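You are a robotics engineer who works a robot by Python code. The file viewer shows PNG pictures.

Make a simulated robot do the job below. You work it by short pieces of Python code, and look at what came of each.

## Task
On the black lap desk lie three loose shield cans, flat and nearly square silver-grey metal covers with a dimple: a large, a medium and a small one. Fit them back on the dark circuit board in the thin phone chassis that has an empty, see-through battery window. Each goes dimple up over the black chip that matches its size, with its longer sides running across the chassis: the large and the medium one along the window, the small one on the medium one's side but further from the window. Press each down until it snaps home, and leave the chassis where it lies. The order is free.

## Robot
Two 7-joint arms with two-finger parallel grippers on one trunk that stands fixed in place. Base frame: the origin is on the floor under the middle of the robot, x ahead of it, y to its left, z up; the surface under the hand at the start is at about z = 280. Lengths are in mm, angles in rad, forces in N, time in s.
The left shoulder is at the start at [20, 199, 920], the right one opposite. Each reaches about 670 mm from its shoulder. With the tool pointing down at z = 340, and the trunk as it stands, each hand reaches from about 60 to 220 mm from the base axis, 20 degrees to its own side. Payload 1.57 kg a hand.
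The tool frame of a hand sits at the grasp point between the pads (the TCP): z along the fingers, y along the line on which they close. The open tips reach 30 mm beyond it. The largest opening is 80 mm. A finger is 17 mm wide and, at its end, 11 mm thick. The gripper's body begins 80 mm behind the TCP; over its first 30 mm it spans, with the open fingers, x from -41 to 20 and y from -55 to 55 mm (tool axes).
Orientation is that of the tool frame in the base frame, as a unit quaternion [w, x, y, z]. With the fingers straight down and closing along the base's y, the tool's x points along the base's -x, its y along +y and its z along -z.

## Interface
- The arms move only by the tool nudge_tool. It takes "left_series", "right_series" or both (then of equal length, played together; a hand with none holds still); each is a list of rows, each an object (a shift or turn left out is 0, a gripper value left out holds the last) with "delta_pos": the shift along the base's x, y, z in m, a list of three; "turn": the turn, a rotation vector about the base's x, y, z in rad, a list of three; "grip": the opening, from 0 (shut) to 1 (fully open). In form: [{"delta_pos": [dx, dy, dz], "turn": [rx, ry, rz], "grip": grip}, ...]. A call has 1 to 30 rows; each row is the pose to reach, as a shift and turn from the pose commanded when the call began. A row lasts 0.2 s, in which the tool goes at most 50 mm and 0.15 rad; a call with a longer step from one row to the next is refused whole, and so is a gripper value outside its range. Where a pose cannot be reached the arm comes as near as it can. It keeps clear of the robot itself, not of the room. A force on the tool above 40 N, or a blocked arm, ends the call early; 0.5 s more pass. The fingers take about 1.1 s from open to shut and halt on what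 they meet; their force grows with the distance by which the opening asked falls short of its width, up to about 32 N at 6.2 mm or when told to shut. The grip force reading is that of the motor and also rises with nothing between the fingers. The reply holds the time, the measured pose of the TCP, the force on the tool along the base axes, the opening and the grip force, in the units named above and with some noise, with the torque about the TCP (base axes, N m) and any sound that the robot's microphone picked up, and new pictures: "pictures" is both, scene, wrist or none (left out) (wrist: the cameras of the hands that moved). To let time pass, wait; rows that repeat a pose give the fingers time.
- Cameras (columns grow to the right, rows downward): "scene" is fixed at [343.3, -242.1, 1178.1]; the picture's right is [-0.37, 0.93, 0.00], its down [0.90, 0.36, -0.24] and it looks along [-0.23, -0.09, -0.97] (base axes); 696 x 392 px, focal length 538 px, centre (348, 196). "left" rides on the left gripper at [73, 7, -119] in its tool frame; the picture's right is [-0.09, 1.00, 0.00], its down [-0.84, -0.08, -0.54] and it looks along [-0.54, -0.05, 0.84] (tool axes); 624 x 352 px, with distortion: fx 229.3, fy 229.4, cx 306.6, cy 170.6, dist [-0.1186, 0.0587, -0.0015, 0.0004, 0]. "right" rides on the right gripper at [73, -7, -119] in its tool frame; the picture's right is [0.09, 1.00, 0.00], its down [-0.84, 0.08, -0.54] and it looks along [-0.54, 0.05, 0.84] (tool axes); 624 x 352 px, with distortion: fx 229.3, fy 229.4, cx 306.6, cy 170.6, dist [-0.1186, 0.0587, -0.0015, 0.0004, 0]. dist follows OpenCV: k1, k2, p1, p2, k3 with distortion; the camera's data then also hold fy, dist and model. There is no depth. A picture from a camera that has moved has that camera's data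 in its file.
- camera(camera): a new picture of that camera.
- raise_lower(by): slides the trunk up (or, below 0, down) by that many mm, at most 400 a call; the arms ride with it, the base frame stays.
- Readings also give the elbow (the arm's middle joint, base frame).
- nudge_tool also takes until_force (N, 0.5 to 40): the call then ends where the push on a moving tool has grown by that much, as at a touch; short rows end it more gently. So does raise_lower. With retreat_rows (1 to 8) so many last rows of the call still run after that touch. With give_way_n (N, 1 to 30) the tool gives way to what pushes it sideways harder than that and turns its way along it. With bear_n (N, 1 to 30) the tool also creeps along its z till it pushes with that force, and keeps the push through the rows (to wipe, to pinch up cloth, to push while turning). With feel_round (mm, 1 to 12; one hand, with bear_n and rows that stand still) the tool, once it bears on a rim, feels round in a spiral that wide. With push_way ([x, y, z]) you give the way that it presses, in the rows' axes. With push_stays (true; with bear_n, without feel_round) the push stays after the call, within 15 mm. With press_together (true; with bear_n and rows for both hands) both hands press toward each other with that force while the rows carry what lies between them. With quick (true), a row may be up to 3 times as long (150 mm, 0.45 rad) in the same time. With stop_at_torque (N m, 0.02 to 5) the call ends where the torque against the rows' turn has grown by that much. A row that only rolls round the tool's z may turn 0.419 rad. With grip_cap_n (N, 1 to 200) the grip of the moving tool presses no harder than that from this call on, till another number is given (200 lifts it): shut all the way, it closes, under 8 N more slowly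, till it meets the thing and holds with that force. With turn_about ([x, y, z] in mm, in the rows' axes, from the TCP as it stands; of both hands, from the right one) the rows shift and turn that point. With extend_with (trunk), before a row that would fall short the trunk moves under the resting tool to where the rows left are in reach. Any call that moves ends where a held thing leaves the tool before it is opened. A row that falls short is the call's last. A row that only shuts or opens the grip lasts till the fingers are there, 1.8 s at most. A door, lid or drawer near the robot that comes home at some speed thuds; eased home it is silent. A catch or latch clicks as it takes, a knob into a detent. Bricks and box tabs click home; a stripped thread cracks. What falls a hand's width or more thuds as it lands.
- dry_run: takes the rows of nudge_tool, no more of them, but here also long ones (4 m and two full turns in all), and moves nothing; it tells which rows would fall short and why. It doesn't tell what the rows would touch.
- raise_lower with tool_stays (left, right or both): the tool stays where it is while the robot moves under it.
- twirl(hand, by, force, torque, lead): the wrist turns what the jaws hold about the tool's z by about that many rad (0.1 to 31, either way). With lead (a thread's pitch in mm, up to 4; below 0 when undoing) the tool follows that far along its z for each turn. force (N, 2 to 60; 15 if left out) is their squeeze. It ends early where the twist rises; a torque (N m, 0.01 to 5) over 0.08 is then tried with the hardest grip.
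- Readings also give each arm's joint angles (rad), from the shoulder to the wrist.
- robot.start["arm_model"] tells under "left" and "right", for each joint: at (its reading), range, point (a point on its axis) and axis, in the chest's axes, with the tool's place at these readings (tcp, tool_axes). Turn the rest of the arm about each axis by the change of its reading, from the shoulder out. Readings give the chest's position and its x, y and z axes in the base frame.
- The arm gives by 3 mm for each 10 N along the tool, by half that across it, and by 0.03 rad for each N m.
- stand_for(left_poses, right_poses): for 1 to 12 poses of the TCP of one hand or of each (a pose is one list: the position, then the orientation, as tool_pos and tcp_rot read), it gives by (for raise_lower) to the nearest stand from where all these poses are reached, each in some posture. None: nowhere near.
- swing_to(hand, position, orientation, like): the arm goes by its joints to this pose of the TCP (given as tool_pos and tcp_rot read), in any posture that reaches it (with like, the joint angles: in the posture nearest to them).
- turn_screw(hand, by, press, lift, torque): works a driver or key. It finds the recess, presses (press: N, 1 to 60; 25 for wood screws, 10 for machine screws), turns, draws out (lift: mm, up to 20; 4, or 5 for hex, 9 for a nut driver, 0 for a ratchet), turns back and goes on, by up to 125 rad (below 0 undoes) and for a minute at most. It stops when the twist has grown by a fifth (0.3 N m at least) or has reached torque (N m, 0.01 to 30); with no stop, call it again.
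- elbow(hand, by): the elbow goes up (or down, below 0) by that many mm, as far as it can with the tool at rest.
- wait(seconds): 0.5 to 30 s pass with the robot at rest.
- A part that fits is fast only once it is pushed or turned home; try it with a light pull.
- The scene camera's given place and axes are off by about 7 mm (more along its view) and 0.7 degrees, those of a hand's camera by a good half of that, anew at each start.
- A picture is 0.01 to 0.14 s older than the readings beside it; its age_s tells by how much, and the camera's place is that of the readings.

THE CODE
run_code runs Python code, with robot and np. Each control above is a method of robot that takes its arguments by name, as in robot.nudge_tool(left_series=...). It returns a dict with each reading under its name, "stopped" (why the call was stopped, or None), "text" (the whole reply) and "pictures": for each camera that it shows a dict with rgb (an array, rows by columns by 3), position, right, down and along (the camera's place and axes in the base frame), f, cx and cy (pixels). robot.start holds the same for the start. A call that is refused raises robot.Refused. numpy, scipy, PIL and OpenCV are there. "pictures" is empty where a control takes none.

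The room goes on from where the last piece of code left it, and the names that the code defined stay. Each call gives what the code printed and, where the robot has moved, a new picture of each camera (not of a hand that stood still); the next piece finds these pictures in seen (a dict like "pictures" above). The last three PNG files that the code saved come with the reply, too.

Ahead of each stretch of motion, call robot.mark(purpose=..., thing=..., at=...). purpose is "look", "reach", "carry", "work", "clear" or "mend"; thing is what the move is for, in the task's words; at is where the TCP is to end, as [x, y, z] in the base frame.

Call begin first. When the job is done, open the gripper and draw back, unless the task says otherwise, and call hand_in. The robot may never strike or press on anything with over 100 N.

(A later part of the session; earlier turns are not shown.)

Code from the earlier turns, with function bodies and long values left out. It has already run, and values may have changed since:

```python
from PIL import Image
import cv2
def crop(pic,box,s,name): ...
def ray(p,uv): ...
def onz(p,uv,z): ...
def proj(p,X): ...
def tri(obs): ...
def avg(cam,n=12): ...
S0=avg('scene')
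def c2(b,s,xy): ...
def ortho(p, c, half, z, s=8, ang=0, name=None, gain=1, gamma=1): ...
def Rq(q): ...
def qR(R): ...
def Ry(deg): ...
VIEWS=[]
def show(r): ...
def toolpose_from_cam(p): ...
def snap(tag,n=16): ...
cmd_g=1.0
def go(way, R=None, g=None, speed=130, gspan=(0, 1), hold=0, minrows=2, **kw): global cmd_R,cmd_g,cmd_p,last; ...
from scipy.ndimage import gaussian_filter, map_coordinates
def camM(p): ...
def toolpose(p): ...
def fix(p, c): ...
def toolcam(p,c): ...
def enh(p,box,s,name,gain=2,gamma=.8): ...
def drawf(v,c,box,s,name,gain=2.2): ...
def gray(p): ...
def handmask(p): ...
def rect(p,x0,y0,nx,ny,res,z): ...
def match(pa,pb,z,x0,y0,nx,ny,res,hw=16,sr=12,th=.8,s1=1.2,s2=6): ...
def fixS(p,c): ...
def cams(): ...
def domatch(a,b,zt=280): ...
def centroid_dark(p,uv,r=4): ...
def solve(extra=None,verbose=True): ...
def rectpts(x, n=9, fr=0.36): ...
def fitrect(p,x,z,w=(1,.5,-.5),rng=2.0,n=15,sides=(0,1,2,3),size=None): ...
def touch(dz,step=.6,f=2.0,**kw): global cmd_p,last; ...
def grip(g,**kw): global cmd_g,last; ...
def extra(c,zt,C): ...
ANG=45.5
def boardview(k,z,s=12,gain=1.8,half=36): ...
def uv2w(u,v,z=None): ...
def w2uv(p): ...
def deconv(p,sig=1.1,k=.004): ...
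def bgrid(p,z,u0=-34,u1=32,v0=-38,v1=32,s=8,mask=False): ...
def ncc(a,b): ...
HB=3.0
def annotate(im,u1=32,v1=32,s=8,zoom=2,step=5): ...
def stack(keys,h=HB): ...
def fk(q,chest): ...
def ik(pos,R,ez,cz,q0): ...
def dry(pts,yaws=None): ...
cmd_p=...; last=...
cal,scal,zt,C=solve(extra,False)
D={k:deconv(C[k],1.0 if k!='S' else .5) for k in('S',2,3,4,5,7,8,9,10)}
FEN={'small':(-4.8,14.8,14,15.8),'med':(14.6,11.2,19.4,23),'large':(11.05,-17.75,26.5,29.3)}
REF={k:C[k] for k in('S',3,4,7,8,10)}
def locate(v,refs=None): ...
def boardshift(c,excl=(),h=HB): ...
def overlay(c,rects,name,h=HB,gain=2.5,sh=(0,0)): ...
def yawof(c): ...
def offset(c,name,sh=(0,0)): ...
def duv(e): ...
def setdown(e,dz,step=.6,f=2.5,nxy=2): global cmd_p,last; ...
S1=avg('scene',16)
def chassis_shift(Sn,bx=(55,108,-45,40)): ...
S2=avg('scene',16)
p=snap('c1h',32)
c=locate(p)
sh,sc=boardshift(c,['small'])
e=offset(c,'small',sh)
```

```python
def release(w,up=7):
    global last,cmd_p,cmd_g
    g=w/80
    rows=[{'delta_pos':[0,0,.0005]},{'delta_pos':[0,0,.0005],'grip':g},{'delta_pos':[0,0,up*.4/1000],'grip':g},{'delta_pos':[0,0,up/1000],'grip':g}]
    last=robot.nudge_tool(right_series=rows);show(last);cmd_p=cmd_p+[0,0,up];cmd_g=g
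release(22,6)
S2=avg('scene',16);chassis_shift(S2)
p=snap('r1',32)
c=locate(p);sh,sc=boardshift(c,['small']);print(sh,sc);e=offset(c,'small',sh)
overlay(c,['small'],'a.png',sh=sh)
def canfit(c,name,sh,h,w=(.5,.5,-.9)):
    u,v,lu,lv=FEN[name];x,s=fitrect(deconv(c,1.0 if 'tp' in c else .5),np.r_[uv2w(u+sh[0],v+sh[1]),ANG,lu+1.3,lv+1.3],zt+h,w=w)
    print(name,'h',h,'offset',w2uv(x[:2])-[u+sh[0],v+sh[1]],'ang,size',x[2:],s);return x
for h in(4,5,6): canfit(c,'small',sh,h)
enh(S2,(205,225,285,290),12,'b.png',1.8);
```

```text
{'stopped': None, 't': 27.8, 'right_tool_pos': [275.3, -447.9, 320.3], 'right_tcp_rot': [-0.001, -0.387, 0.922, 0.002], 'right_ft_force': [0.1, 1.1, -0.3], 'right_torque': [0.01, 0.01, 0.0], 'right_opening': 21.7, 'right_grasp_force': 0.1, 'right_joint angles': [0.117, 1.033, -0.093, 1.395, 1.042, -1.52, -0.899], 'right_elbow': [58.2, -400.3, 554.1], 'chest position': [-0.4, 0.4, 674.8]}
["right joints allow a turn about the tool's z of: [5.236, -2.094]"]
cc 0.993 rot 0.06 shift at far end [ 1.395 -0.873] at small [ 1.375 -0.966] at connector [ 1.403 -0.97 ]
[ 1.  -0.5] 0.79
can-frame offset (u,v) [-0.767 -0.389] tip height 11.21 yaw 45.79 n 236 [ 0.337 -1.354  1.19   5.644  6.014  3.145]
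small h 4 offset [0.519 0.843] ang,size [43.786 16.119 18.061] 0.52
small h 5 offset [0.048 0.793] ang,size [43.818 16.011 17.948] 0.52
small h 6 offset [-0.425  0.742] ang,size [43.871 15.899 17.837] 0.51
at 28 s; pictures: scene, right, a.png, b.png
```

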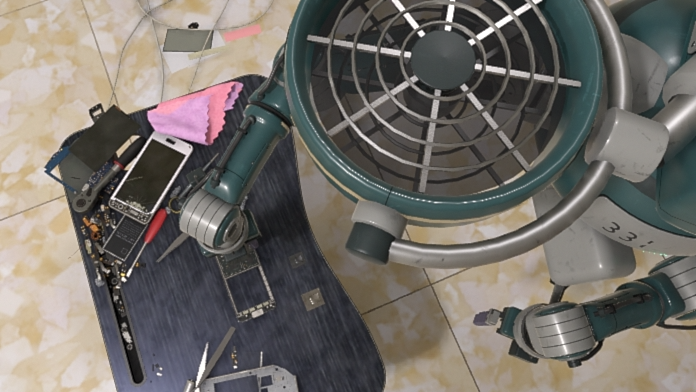

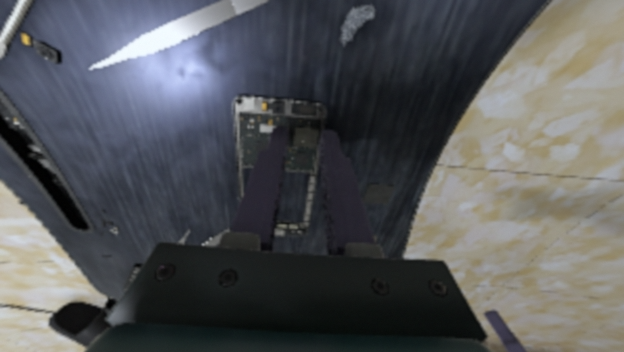

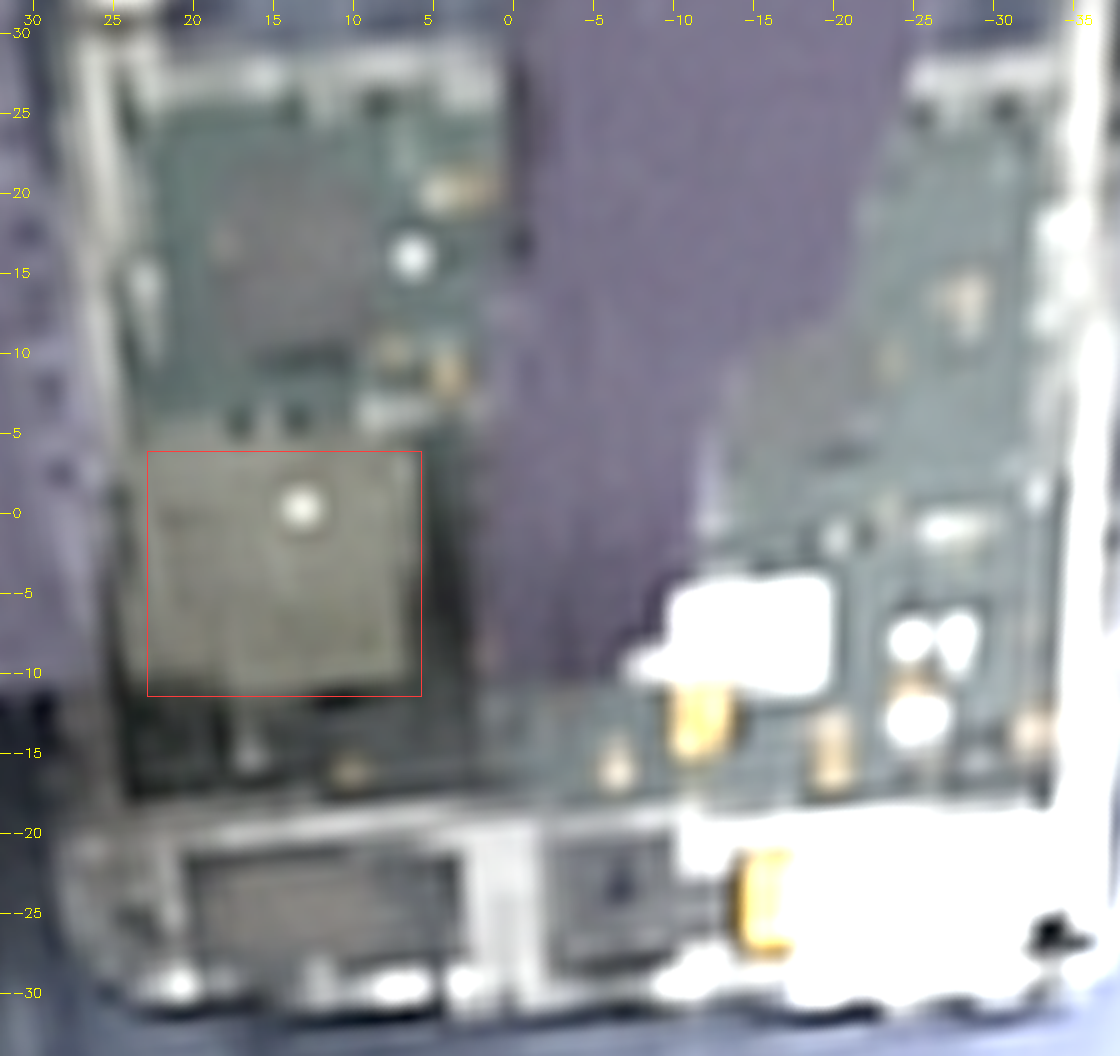

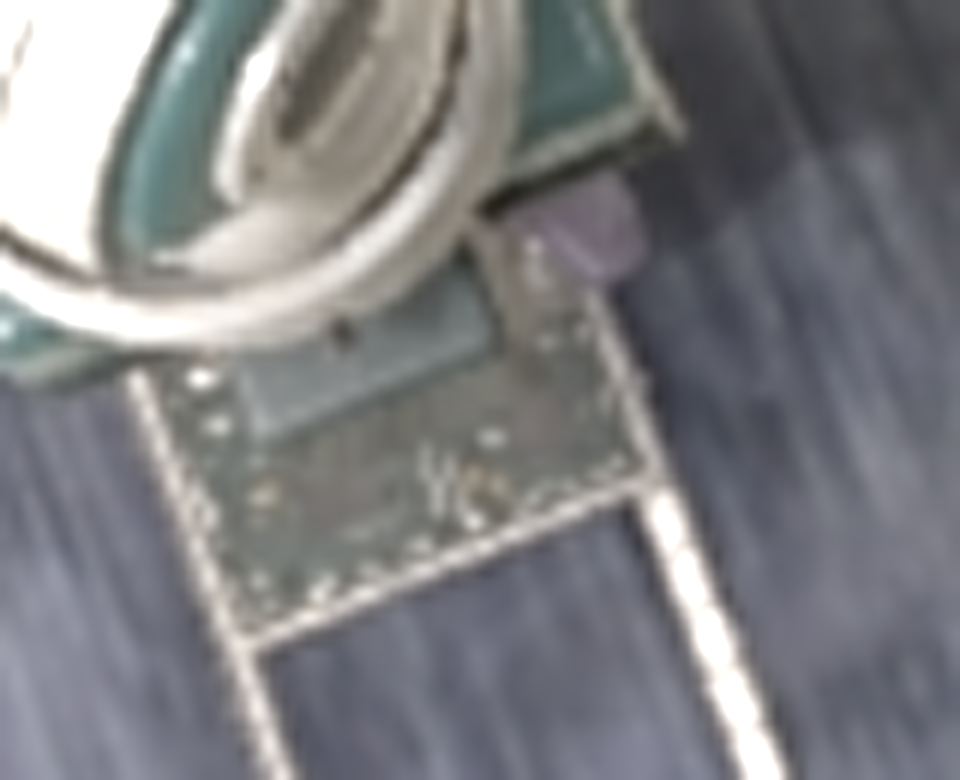

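```python
def overcan(d_uv,dz):
    global last,cmd_p,cmd_g
    d=duv(np.array(d_uv,float))
    rows=[{'delta_pos':((d*t+[0,0,dz*t*t])/1000).tolist(),'grip':0} for t in(.25,.5,.75,1)]
    last=robot.nudge_tool(right_series=rows);show(last);cmd_p=cmd_p+d+[0,0,dz];cmd_g=0
def push(dz,step=.7,f=20,hold=2):
    global last,cmd_p
    n=int(np.ceil(abs(dz)/step))
    rows=[{'delta_pos':[0,0,dz*min(i+1,n)/n/1000]} for i in range(n+hold)]
    last=robot.nudge_tool(right_series=rows,until_force=f);show(last)
    if last['stopped']: cmd_p[2]=last['right_tool_pos'][2]
    else: cmd_p[2]+=dz
    return last
robot.mark(purpose='work',thing='small shield can',at=uv2w(-3.8,15,315).tolist())
overcan((2.3,1.2),-1.5)
r=push(-7.5,f=18)
S2=avg('scene',16);chassis_shift(S2)
```

```text
{'stopped': None, 't': 30.2, 'right_tool_pos': [275.4, -445.0, 318.0], 'right_tcp_rot': [-0.001, -0.387, 0.922, 0.002], 'right_ft_force': [0.7, 0.2, -1.1], 'right_torque': [0.01, 0.01, -0.02], 'right_opening': 0.0, 'right_grasp_force': 24.4, 'right_joint angles': [0.11, 1.031, -0.094, 1.401, 1.038, -1.517, -0.892], 'right_elbow': [58.2, -400.2, 553.7], 'chest position': [-0.5, 0.5, 674.8]}
["right joints allow a turn about the tool's z of: [5.236, -2.094]"]
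{'stopped': None, 't': 32.9, 'right_tool_pos': [276.5, -445.0, 313.7], 'right_tcp_rot': [-0.001, -0.387, 0.922, 0.003], 'right_ft_force': [-1.7, 2.1, 8.2], 'right_mean force': [-1.78, 1.77, 8.12], 'right_torque': [0.01, 0.02, 0.01], 'right_opening': 0.0, 'right_grasp_force': 24.7, 'right_joint angles': [0.119, 1.018, -0.105, 1.386, 1.03, -1.506, -0.897], 'right_elbow': [59.6, -402.2, 552.3], 'chest position': [-0.6, 0.3, 674.9]}
["right joints allow a turn about the tool's z of: [5.236, -2.094]", 'heard: snap']
cc 0.992 rot -0.01 shift at far end [ 1.411 -0.907] at small [ 1.415 -0.889] at connector [ 1.41  -0.888]
at 33 s; pictures: scene, right
```

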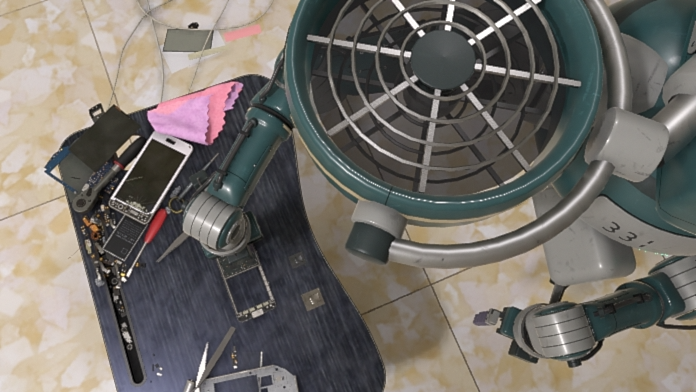

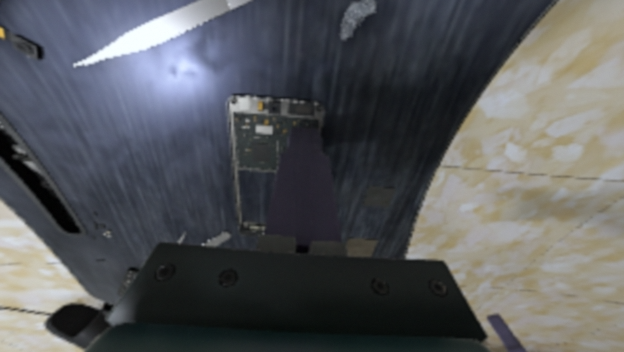

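```python
p=snap('p1',24);c=locate(p);sh,sc=boardshift(c,['small']);print(sh,sc);offset(c,'small',sh)
for nm,x0 in(('med',(260.8,-361,45,21,24)),('large',(310,-311.5,46,28,31))):
    for k in('S',3,4,5):
        if nm=='large' and k!='S': continue
        print(nm,k,fitrect(D[k],x0,zt+1.7,w=(.6,.6,-1),rng=2.5))
ims=[ortho(D[k],(285,-336),55,zt+1.7,5,ang=np.radians(ANG),gain=2) for k in('S',3)]
Image.fromarray(np.hstack(ims)).save('a.png')
print(dry([cmd_p+[0,0,25],(260,-361,335),(260,-361,309),(260,-361,330),(291,-434,325),(291,-434,308)]))
```

```text
[ 1.25  -0.875] 0.84
can-frame offset (u,v) [1.867 1.344] tip height 3.19 yaw 45.65 n 241 [ 0.303  0.311 -0.074  1.406  0.75   1.205]
med S (array([ 260.425, -360.813,   45.442,   21.293,   24.284]), np.float64(0.28))
med 3 (array([ 260.495, -360.904,   44.612,   20.707,   24.607]), np.float64(0.54))
med 4 (array([ 260.158, -361.488,   43.527,   21.469,   24.292]), np.float64(0.42))
med 5 (array([ 260.463, -360.47 ,   41.504,   21.392,   24.029]), np.float64(0.51))
large S (array([ 309.396, -311.423,   45.121,   28.385,   31.409]), np.float64(0.13))
every row is in reach
at 33 s; pictures: scene, a.png
```

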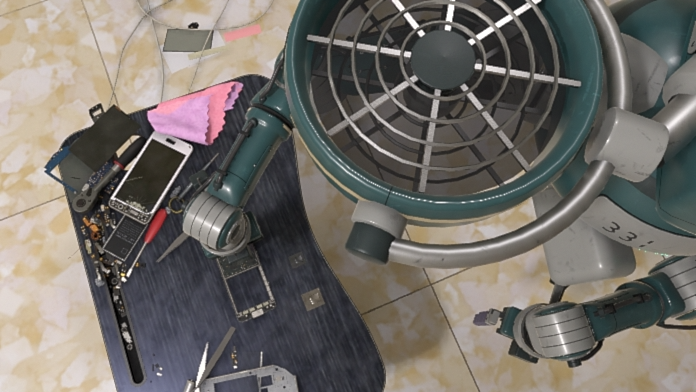

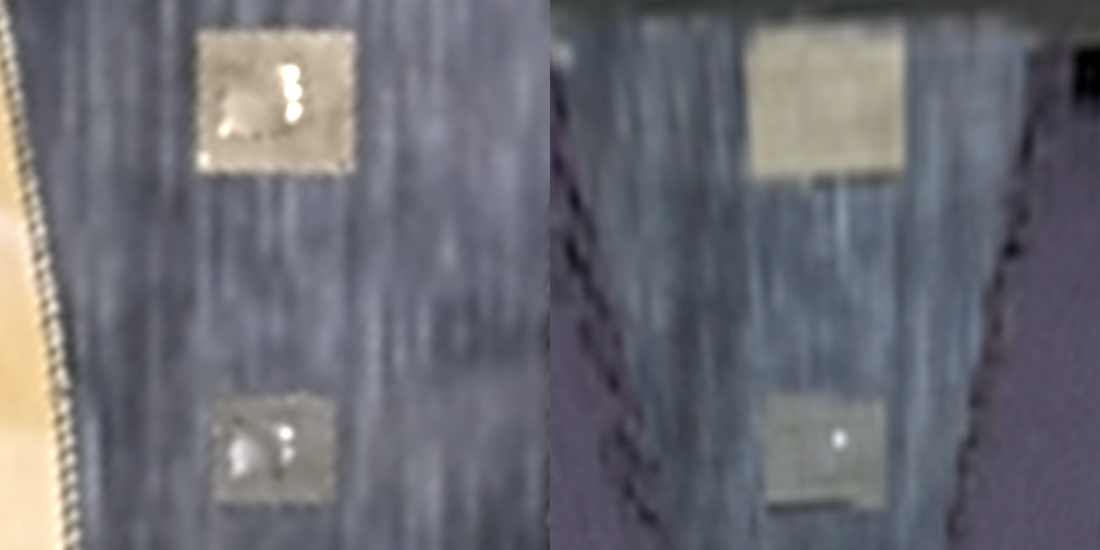

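```python
robot.mark(purpose='reach',thing='medium shield can',at=[260.4,-360.8,310.4])
go([cmd_p+[0,0,8],cmd_p+[0,0,22],(260.8,-361.5,332),(260.8,-361.5,317)],Ry(45.5),g=34/80,gspan=(.2,1),speed=60)
p=snap('in_m',32);c=locate(p)
xm,s=fitrect(deconv(c,1.),(260.4,-360.8,45.5,21,24.3),zt+1.7,w=(.6,.6,-1));print(xm,s,c['tp'],c['corr'],yawof(c))
sh,sc=boardshift(c,['small']);print(sh,sc)
overlay(c,['small','med','large'],'a.png',sh=sh,gain=1.8)
drawf(p,cal,(250,90,360,180),8,'b.png')
S3=avg('scene',24);chassis_shift(S3)
Image.fromarray(annotate(bgrid(deconv(fixS(S3,scal),.5),zt+HB)*1.7)).save('c.png')
```

```text
{'stopped': None, 't': 35.4, 'right_tool_pos': [260.6, -362.9, 316.8], 'right_tcp_rot': [-0.001, -0.387, 0.922, 0.0], 'right_ft_force': [-0.5, 0.5, 0.0], 'right_torque': [-0.01, 0.0, 0.0], 'right_opening': 33.8, 'right_grasp_force': 0.1, 'right_joint angles': [-0.035, 0.986, -0.11, 1.806, 0.97, -1.578, -0.538], 'right_elbow': [40.8, -395.4, 537.8], 'chest position': [-0.5, 0.5, 674.8]}
["right joints allow a turn about the tool's z of: [4.014, -2.618]"]
[ 260.304 -360.976   45.819   21.169   24.447] 0.34 [ 258.927 -361.6    316.432] [-0.407 -0.801 -0.469 -0.44   0.378 -0.844] 45.61868111792059
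[ 1.625 -1.125] 0.7
cc 0.993 rot 0.06 shift at far end [ 1.434 -0.999] at small [ 1.412 -1.103] at connector [ 1.443 -1.107]
at 35 s; pictures: scene, right, a.png, b.png, c.png
```

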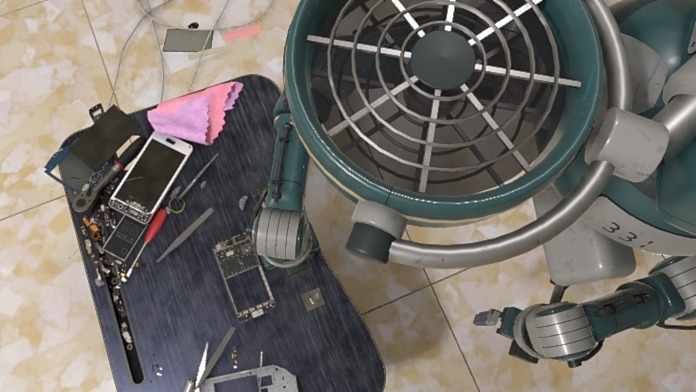

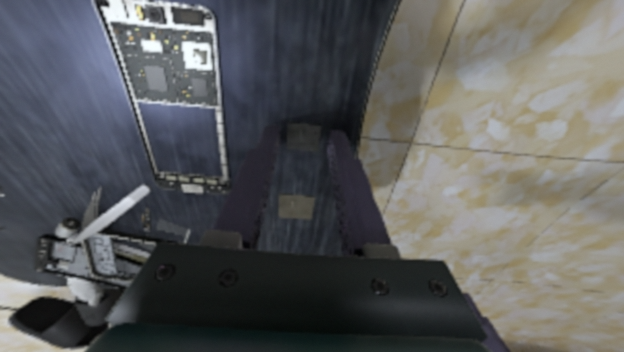

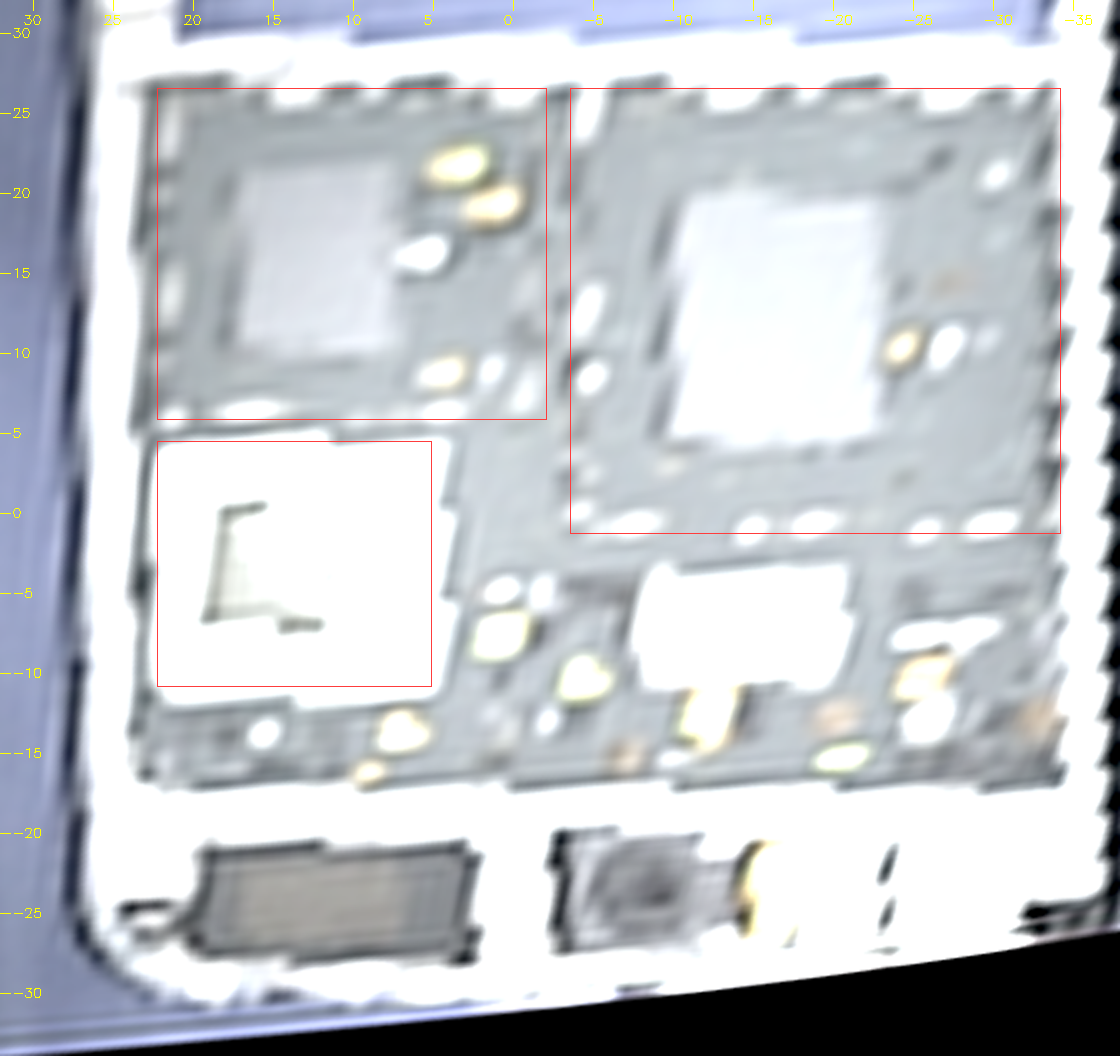

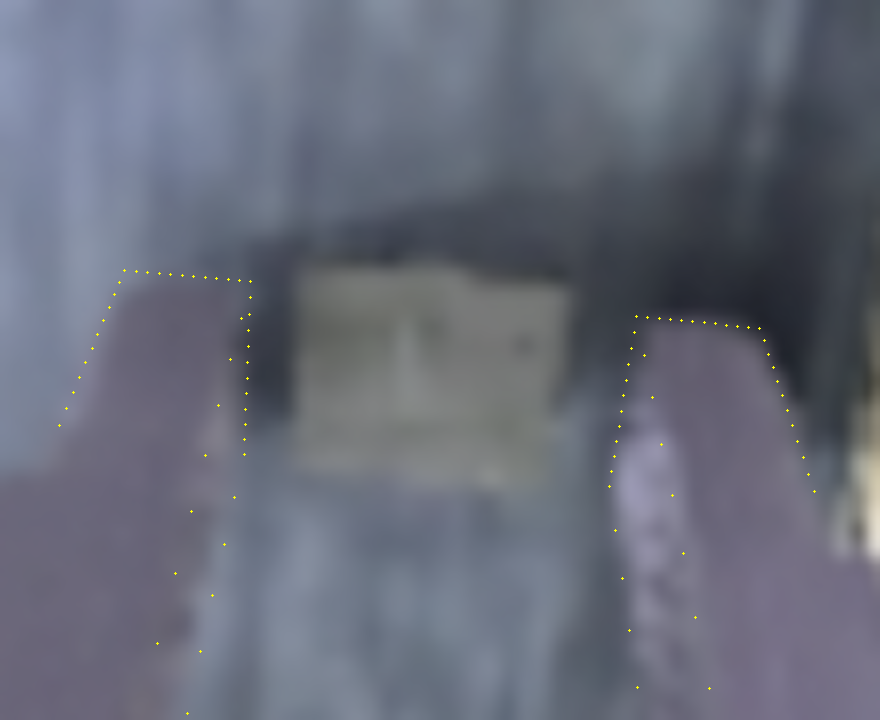

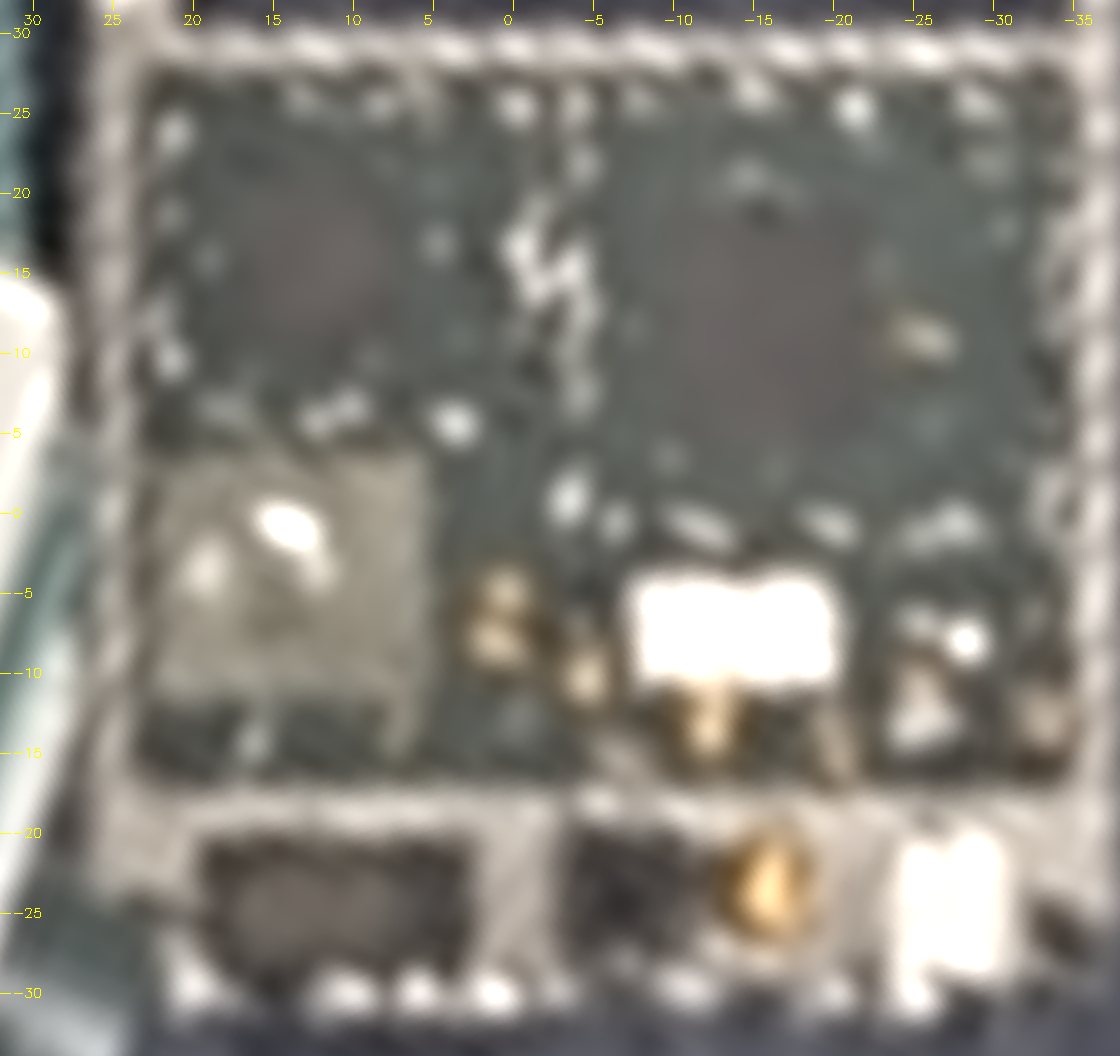

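```python
REF['m']=c
e=w2uv(c['tp'])-w2uv(xm[:2]);print(e)
r=setdown(e,-9,step=.7,f=2.0,nxy=3)
if r['stopped'] and r['right_tool_pos'][2]<312.5:
    grip(0,grip_cap_n=10)
p=snap('grip2',32);p['held']=1
c=locate(p);print(c['tp'])
print(fitrect(deconv(toolcam(p,cal),1.0),(0,0,0,21,24.3),28.3,w=(0,1,-.9)))
drawf(p,cal,(250,90,360,180),8,'b.png')
```

```text
[-1.41   0.545]
{'stopped': "stopped in row 11 (right hand): the force on the tool changed by as much as was asked; the commanded pose now lies on the row's line, as far along as the tool got", 't': 38.2, 'right_tool_pos': [261.5, -361.4, 310.6], 'right_tcp_rot': [0.0, -0.387, 0.922, 0.0], 'right_ft_force': [-0.4, -0.4, 0.3], 'right_torque': [0.02, -0.02, 0.06], 'right_opening': 33.8, 'right_grasp_force': 0.0, 'right_joint angles': [-0.017, 0.969, -0.133, 1.777, 0.953, -1.564, -0.55], 'right_elbow': [42.8, -391.9, 536.3], 'chest position': [-0.5, 0.5, 674.8]}
["right joints allow a turn about the tool's z of: [5.236, -2.618]", "stopped in row 11 (right hand): the force on the tool changed by as much as was asked; the commanded pose now lies on the row's line, as far along as the tool got"]
{'stopped': None, 't': 39.5, 'right_tool_pos': [261.6, -361.4, 310.7], 'right_tcp_rot': [0.0, -0.387, 0.922, 0.0], 'right_ft_force': [0.1, 0.7, -0.3], 'right_mean force': [0.02, 0.12, 0.28], 'right_torque': [0.03, -0.04, -0.02], 'right_opening': 23.4, 'right_grasp_force': 9.5, 'right_joint angles': [-0.017, 0.969, -0.133, 1.777, 0.953, -1.564, -0.55], 'right_elbow': [43.2, -391.9, 535.7], 'chest position': [-0.5, 0.5, 674.8]}
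["right joints allow a turn about the tool's z of: [5.236, -2.618]"]
[ 259.548 -360.76   312.144]
(array([ 0.08 , -0.12 , -0.086, 21.621, 24.422]), np.float64(0.4))
at 40 s; pictures: scene, right, b.png
```

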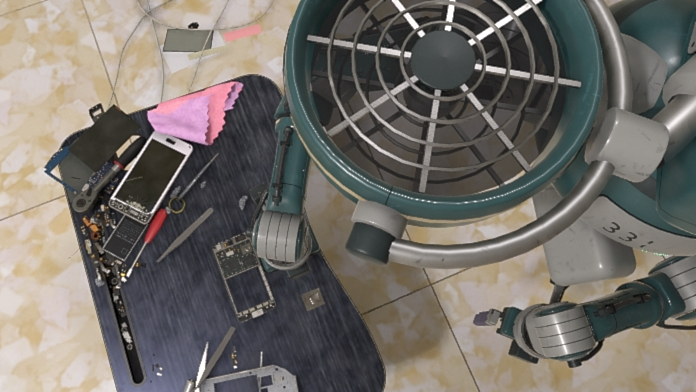

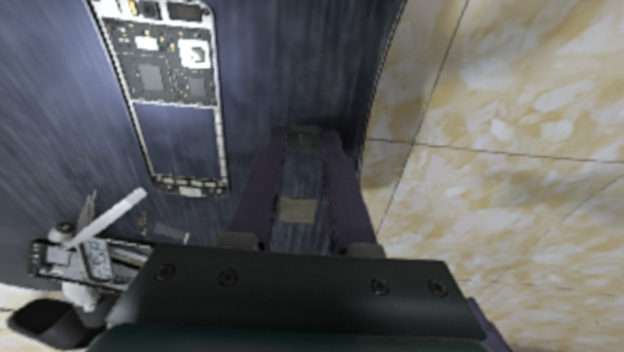

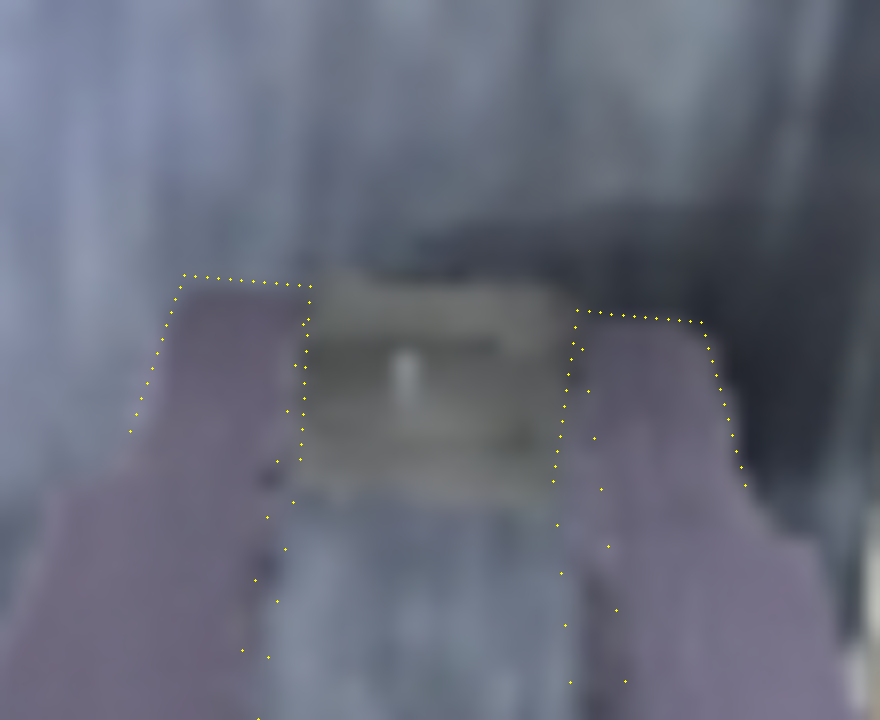

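```python
FEN['med']=(14.6,11.3,19.5,23)
inhand=np.array([0.08,-0.05,30]);sh=np.array([1.4,-1.05])
e=offset(c,'med',sh)
t=cmd_p-duv(e);t[2]=317
robot.mark(purpose='carry',thing='medium shield can',at=[float(t[0]),float(t[1]),314])
go([cmd_p+[0,0,8],cmd_p+[0,0,20],t+[0,0,14],t],Ry(45.6),speed=50,hold=1)
p=snap('c2a',32);p['held']=1
print(fitrect(deconv(toolcam(p,cal),1.0),(0,0,0,21,24.3),28.3,w=(.5,.5,-.9)))
c=locate(p);sh,sc=boardshift(c,['small']);print(sh,sc);e=offset(c,'med',sh)
overlay(c,['small','med'],'a.png',sh=sh)
```

```text
can-frame offset (u,v) [29.7   74.853] tip height 1.82 yaw 45.62 n 95 [-1.408 -0.66   2.345  2.562  4.721 -0.265]
{'stopped': None, 't': 42.4, 'right_tool_pos': [294.8, -434.1, 317.2], 'right_tcp_rot': [0.0, -0.387, 0.922, 0.0], 'right_ft_force': [0.1, -0.6, -0.4], 'right_torque': [0.01, 0.02, -0.02], 'right_opening': 23.4, 'right_grasp_force': 9.7, 'right_joint angles': [0.241, 0.983, -0.187, 1.351, 0.997, -1.538, -0.874], 'right_elbow': [78.7, -393.3, 548.0], 'chest position': [-0.5, 0.5, 674.8]}
["right joints allow a turn about the tool's z of: [5.061, -2.094]"]
(array([-0.028, -0.123,  0.157, 20.947, 24.683]), np.float64(0.42))
[ 1.25 -1.  ] 0.85
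can-frame offset (u,v) [ 1.185 -1.162] tip height 6.43 yaw 45.58 n 149 [-0.287  0.771 -0.297  0.568 -0.841 -1.114]
at 42 s; pictures: scene, right, a.png
```

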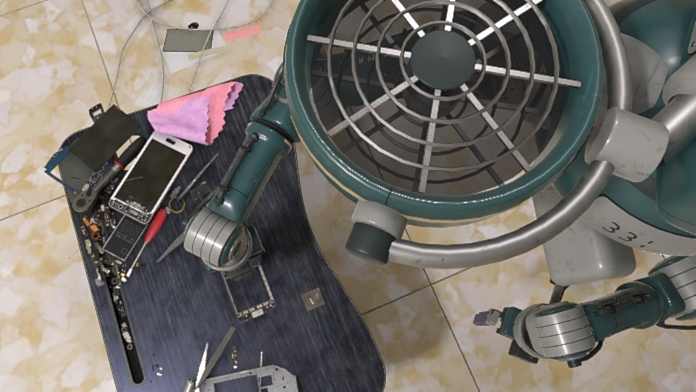

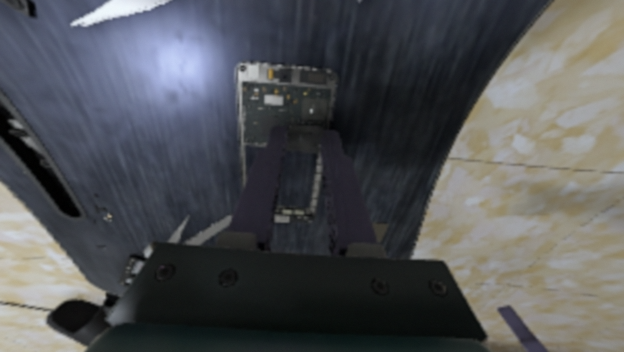

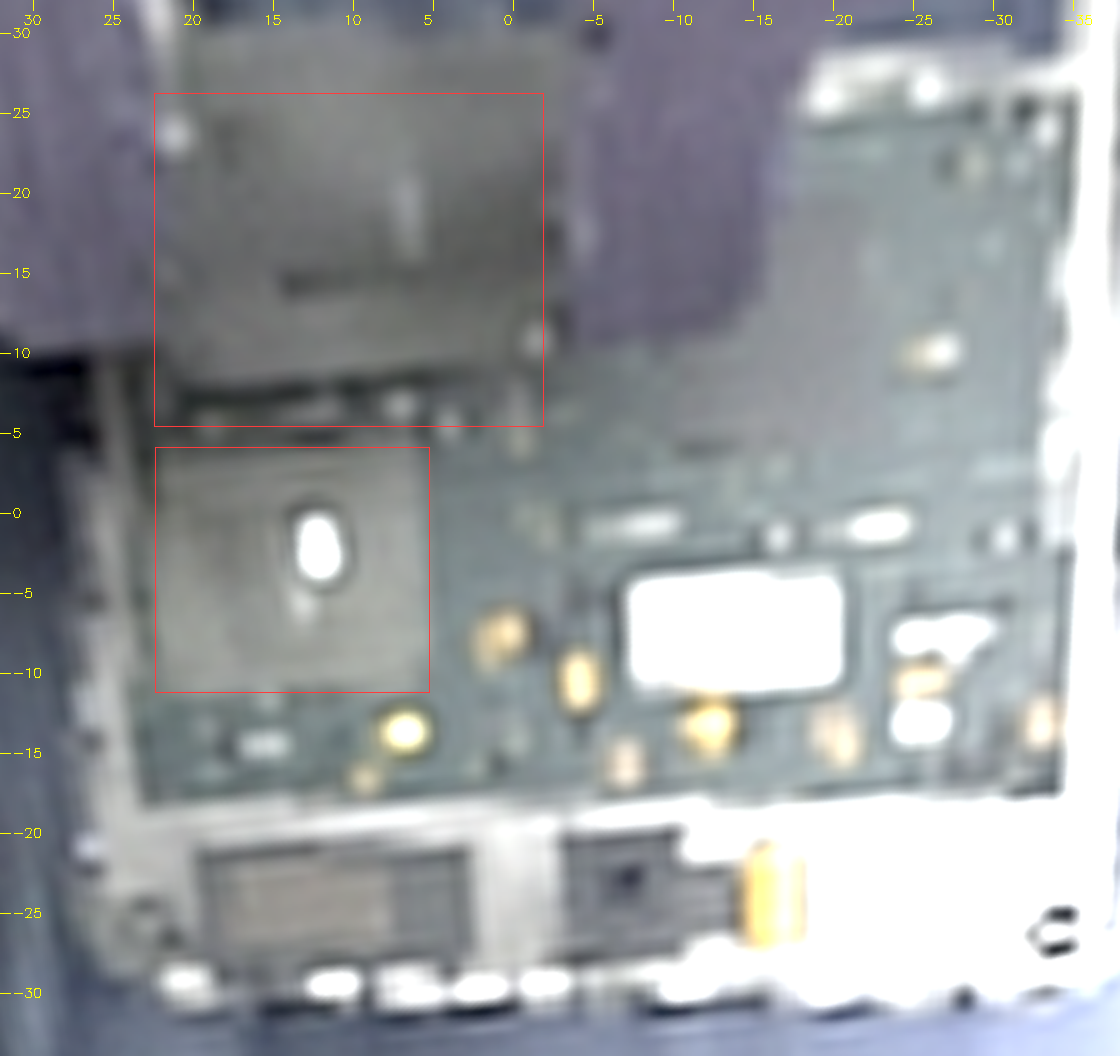

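```python
r=setdown(e,-2.1,step=.55,f=2.0,nxy=3)
p=snap('c2b',32);p['held']=1
c=locate(p);sh,sc=boardshift(c,['small','med']);print(sh,sc);e=offset(c,'med',sh)
overlay(c,['small','med'],'a.png',sh=sh)
chassis_shift(avg('scene',12))
```

```text
{'stopped': None, 't': 43.6, 'right_tool_pos': [293.1, -433.0, 315.1], 'right_tcp_rot': [0.0, -0.387, 0.922, 0.0], 'right_ft_force': [0.5, -0.3, 0.1], 'right_torque': [0.03, -0.01, 0.03], 'right_opening': 23.4, 'right_grasp_force': 9.6, 'right_joint angles': [0.229, 0.983, -0.183, 1.356, 0.997, -1.531, -0.873], 'right_elbow': [74.2, -395.1, 545.5], 'chest position': [-0.5, 0.5, 674.8]}
["right joints allow a turn about the tool's z of: [5.061, -2.094]"]
[ 1.25  -0.875] 0.82
can-frame offset (u,v) [0.68 0.23] tip height 4.1 yaw 45.53 n 148 [-0.671  0.909  0.054  0.658 -0.074 -0.138]
cc 0.992 rot 0.06 shift at far end [ 1.45  -0.992] at small [ 1.429 -1.091] at connector [ 1.458 -1.095]
at 44 s; pictures: scene, a.png
```

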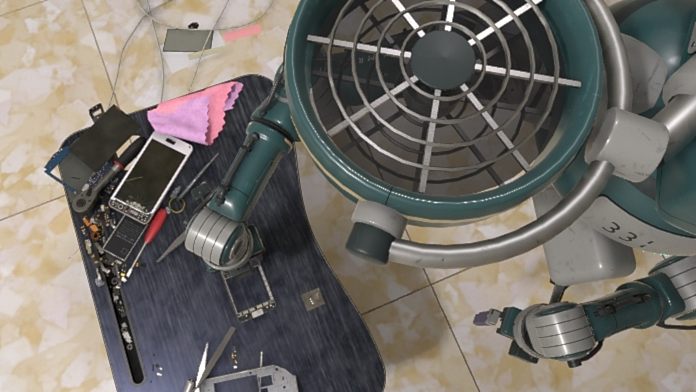

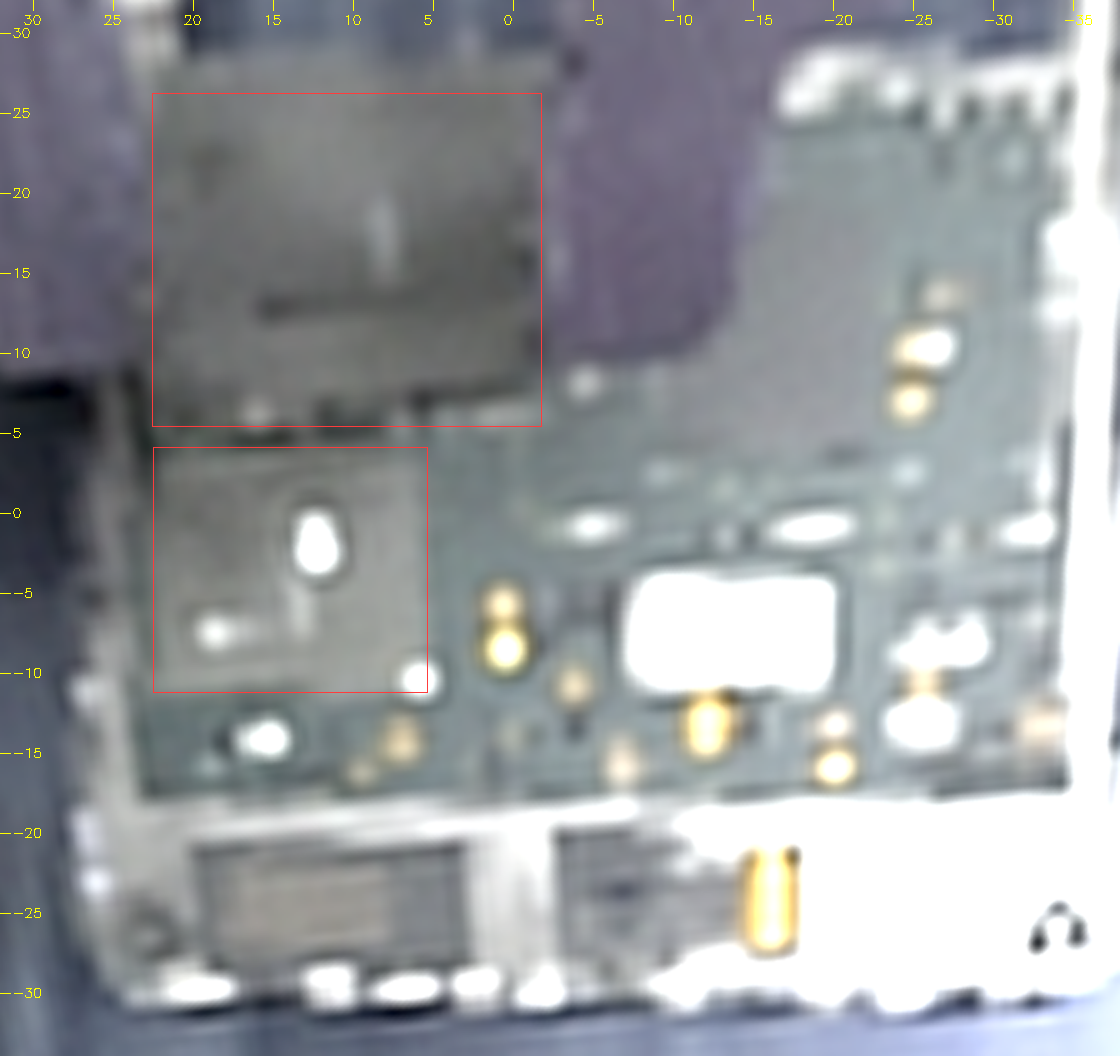

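```python
go(cmd_p-duv(e*[1.1,.8])+[0,0,-.3],hold=2)
p=snap('c2c',32);p['held']=1
c=locate(p);sh,sc=boardshift(c,['small','med']);print(sh,sc);e=offset(c,'med',sh)
overlay(c,['small','med'],'a.png',sh=sh)
chassis_shift(avg('scene',12))
```

```text
{'stopped': None, 't': 44.4, 'right_tool_pos': [292.7, -433.2, 314.6], 'right_tcp_rot': [0.0, -0.387, 0.922, 0.0], 'right_ft_force': [-0.3, 1.0, 1.8], 'right_mean force': [0.41, 0.3, 1.33], 'right_torque': [0.04, 0.01, -0.01], 'right_opening': 23.4, 'right_grasp_force': 9.2, 'right_joint angles': [0.223, 0.984, -0.182, 1.356, 0.998, -1.527, -0.873], 'right_elbow': [75.6, -392.4, 549.9], 'chest position': [-0.2, 0.5, 674.8]}
["right joints allow a turn about the tool's z of: [5.061, -2.094]"]
[ 1.125 -1.   ] 0.84
can-frame offset (u,v) [0.45  0.502] tip height 3.58 yaw 45.55 n 149 [-0.834  0.438  0.683  0.402 -0.377  0.303]
cc 0.991 rot 0.05 shift at far end [ 1.334 -0.982] at small [ 1.316 -1.069] at connector [ 1.341 -1.072]
at 44 s; pictures: scene, a.png
```

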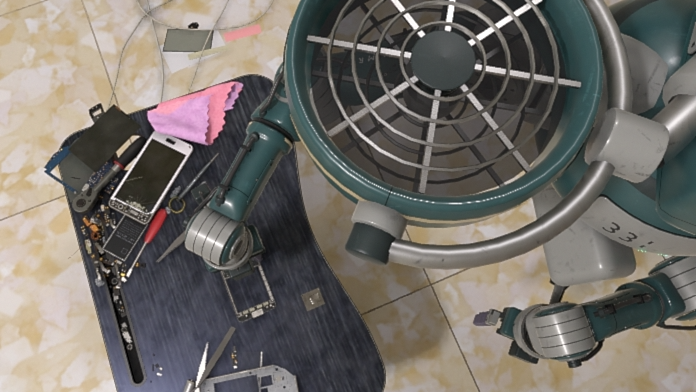

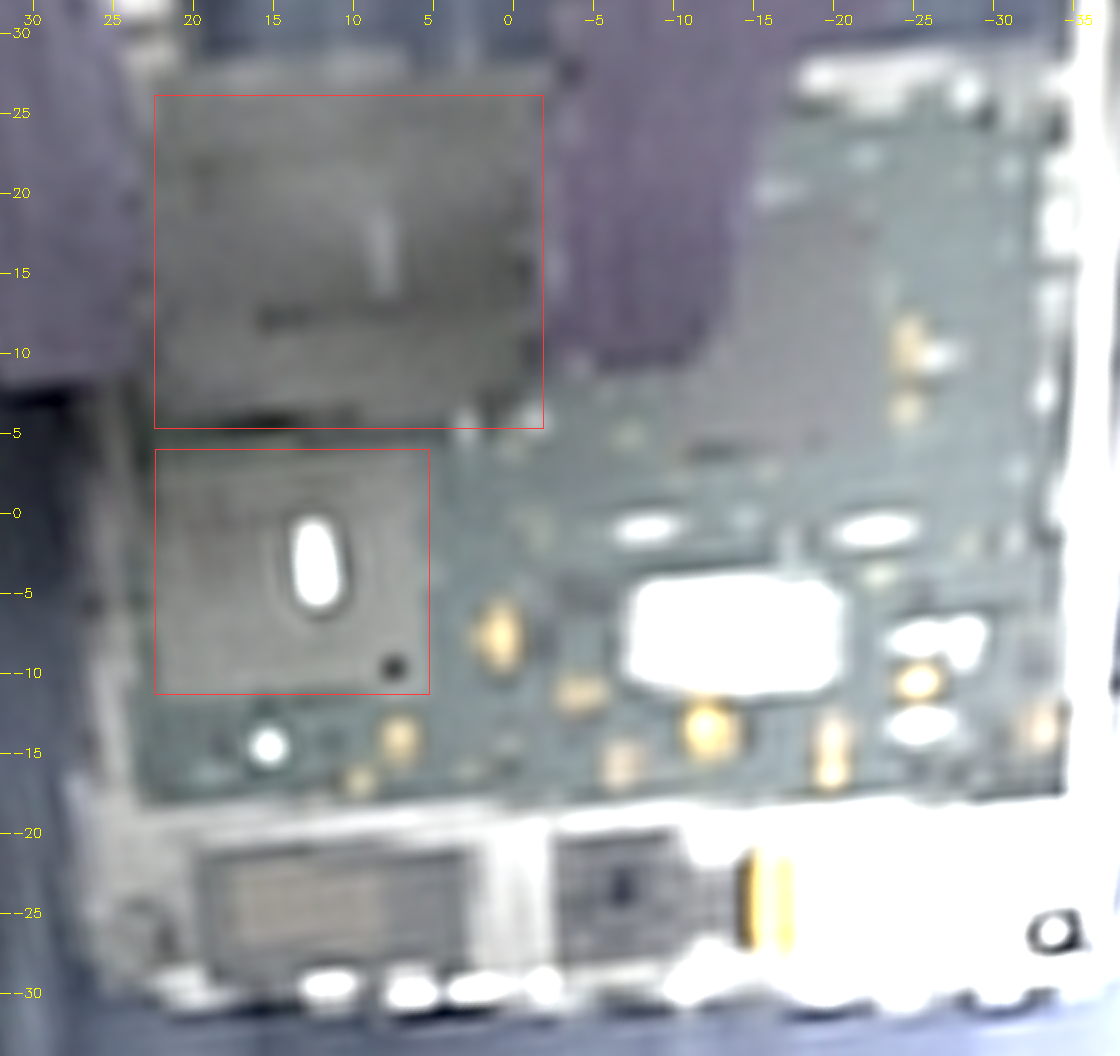

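```python
def release(w,up,e,lift=.7):
    global last,cmd_p,cmd_g
    g=w/80;d=-duv(e)
    f=lambda z:((d+[0,0,z])/1000).tolist()
    rows=[{'delta_pos':f(lift)},{'delta_pos':f(lift)},{'delta_pos':f(lift),'grip':g},{'delta_pos':f(up*.45),'grip':g},{'delta_pos':f(up),'grip':g}]
    last=robot.nudge_tool(right_series=rows);show(last);cmd_p=cmd_p+d+[0,0,up];cmd_g=g
release(29,5,e*.9)
chassis_shift(avg('scene',12))
p=snap('r2',32)
c=locate(p);sh,sc=boardshift(c,['small','med']);print(sh,sc);e=offset(c,'med',sh)
overlay(c,['small','med'],'a.png',sh=sh)
for h in(4,5): canfit(c,'med',sh,h)
canfit(c,'small',sh,3.5);
```

```text
{'stopped': None, 't': 46.1, 'right_tool_pos': [293.1, -435.4, 319.2], 'right_tcp_rot': [0.0, -0.387, 0.922, 0.0], 'right_ft_force': [0.1, -0.1, 0.1], 'right_torque': [-0.03, 0.0, -0.01], 'right_opening': 28.4, 'right_grasp_force': 0.0, 'right_joint angles': [0.227, 0.993, -0.176, 1.367, 1.005, -1.541, -0.871], 'right_elbow': [77.5, -396.9, 551.2], 'chest position': [-0.6, 0.5, 674.8]}
["right joints allow a turn about the tool's z of: [5.236, -2.094]"]
cc 0.991 rot 0.21 shift at far end [ 1.059 -1.126] at small [ 0.987 -1.471] at connector [ 1.088 -1.485]
[ 1.   -1.25] 0.86
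can-frame offset (u,v) [-0.585  0.267] tip height 8.5 yaw 45.57 n 142 [-1.461 -0.49   0.827  0.069 -0.206  0.999]
med h 4 offset [ 1.06  -0.269] ang,size [46.08  22.808 24.076] 0.42
med h 5 offset [ 0.611 -0.301] ang,size [46.543 22.609 24.022] 0.42
small h 3.5 offset [-0.595 -0.014] ang,size [45.274 15.214 16.724] 0.49
at 46 s; pictures: scene, right, a.png
```

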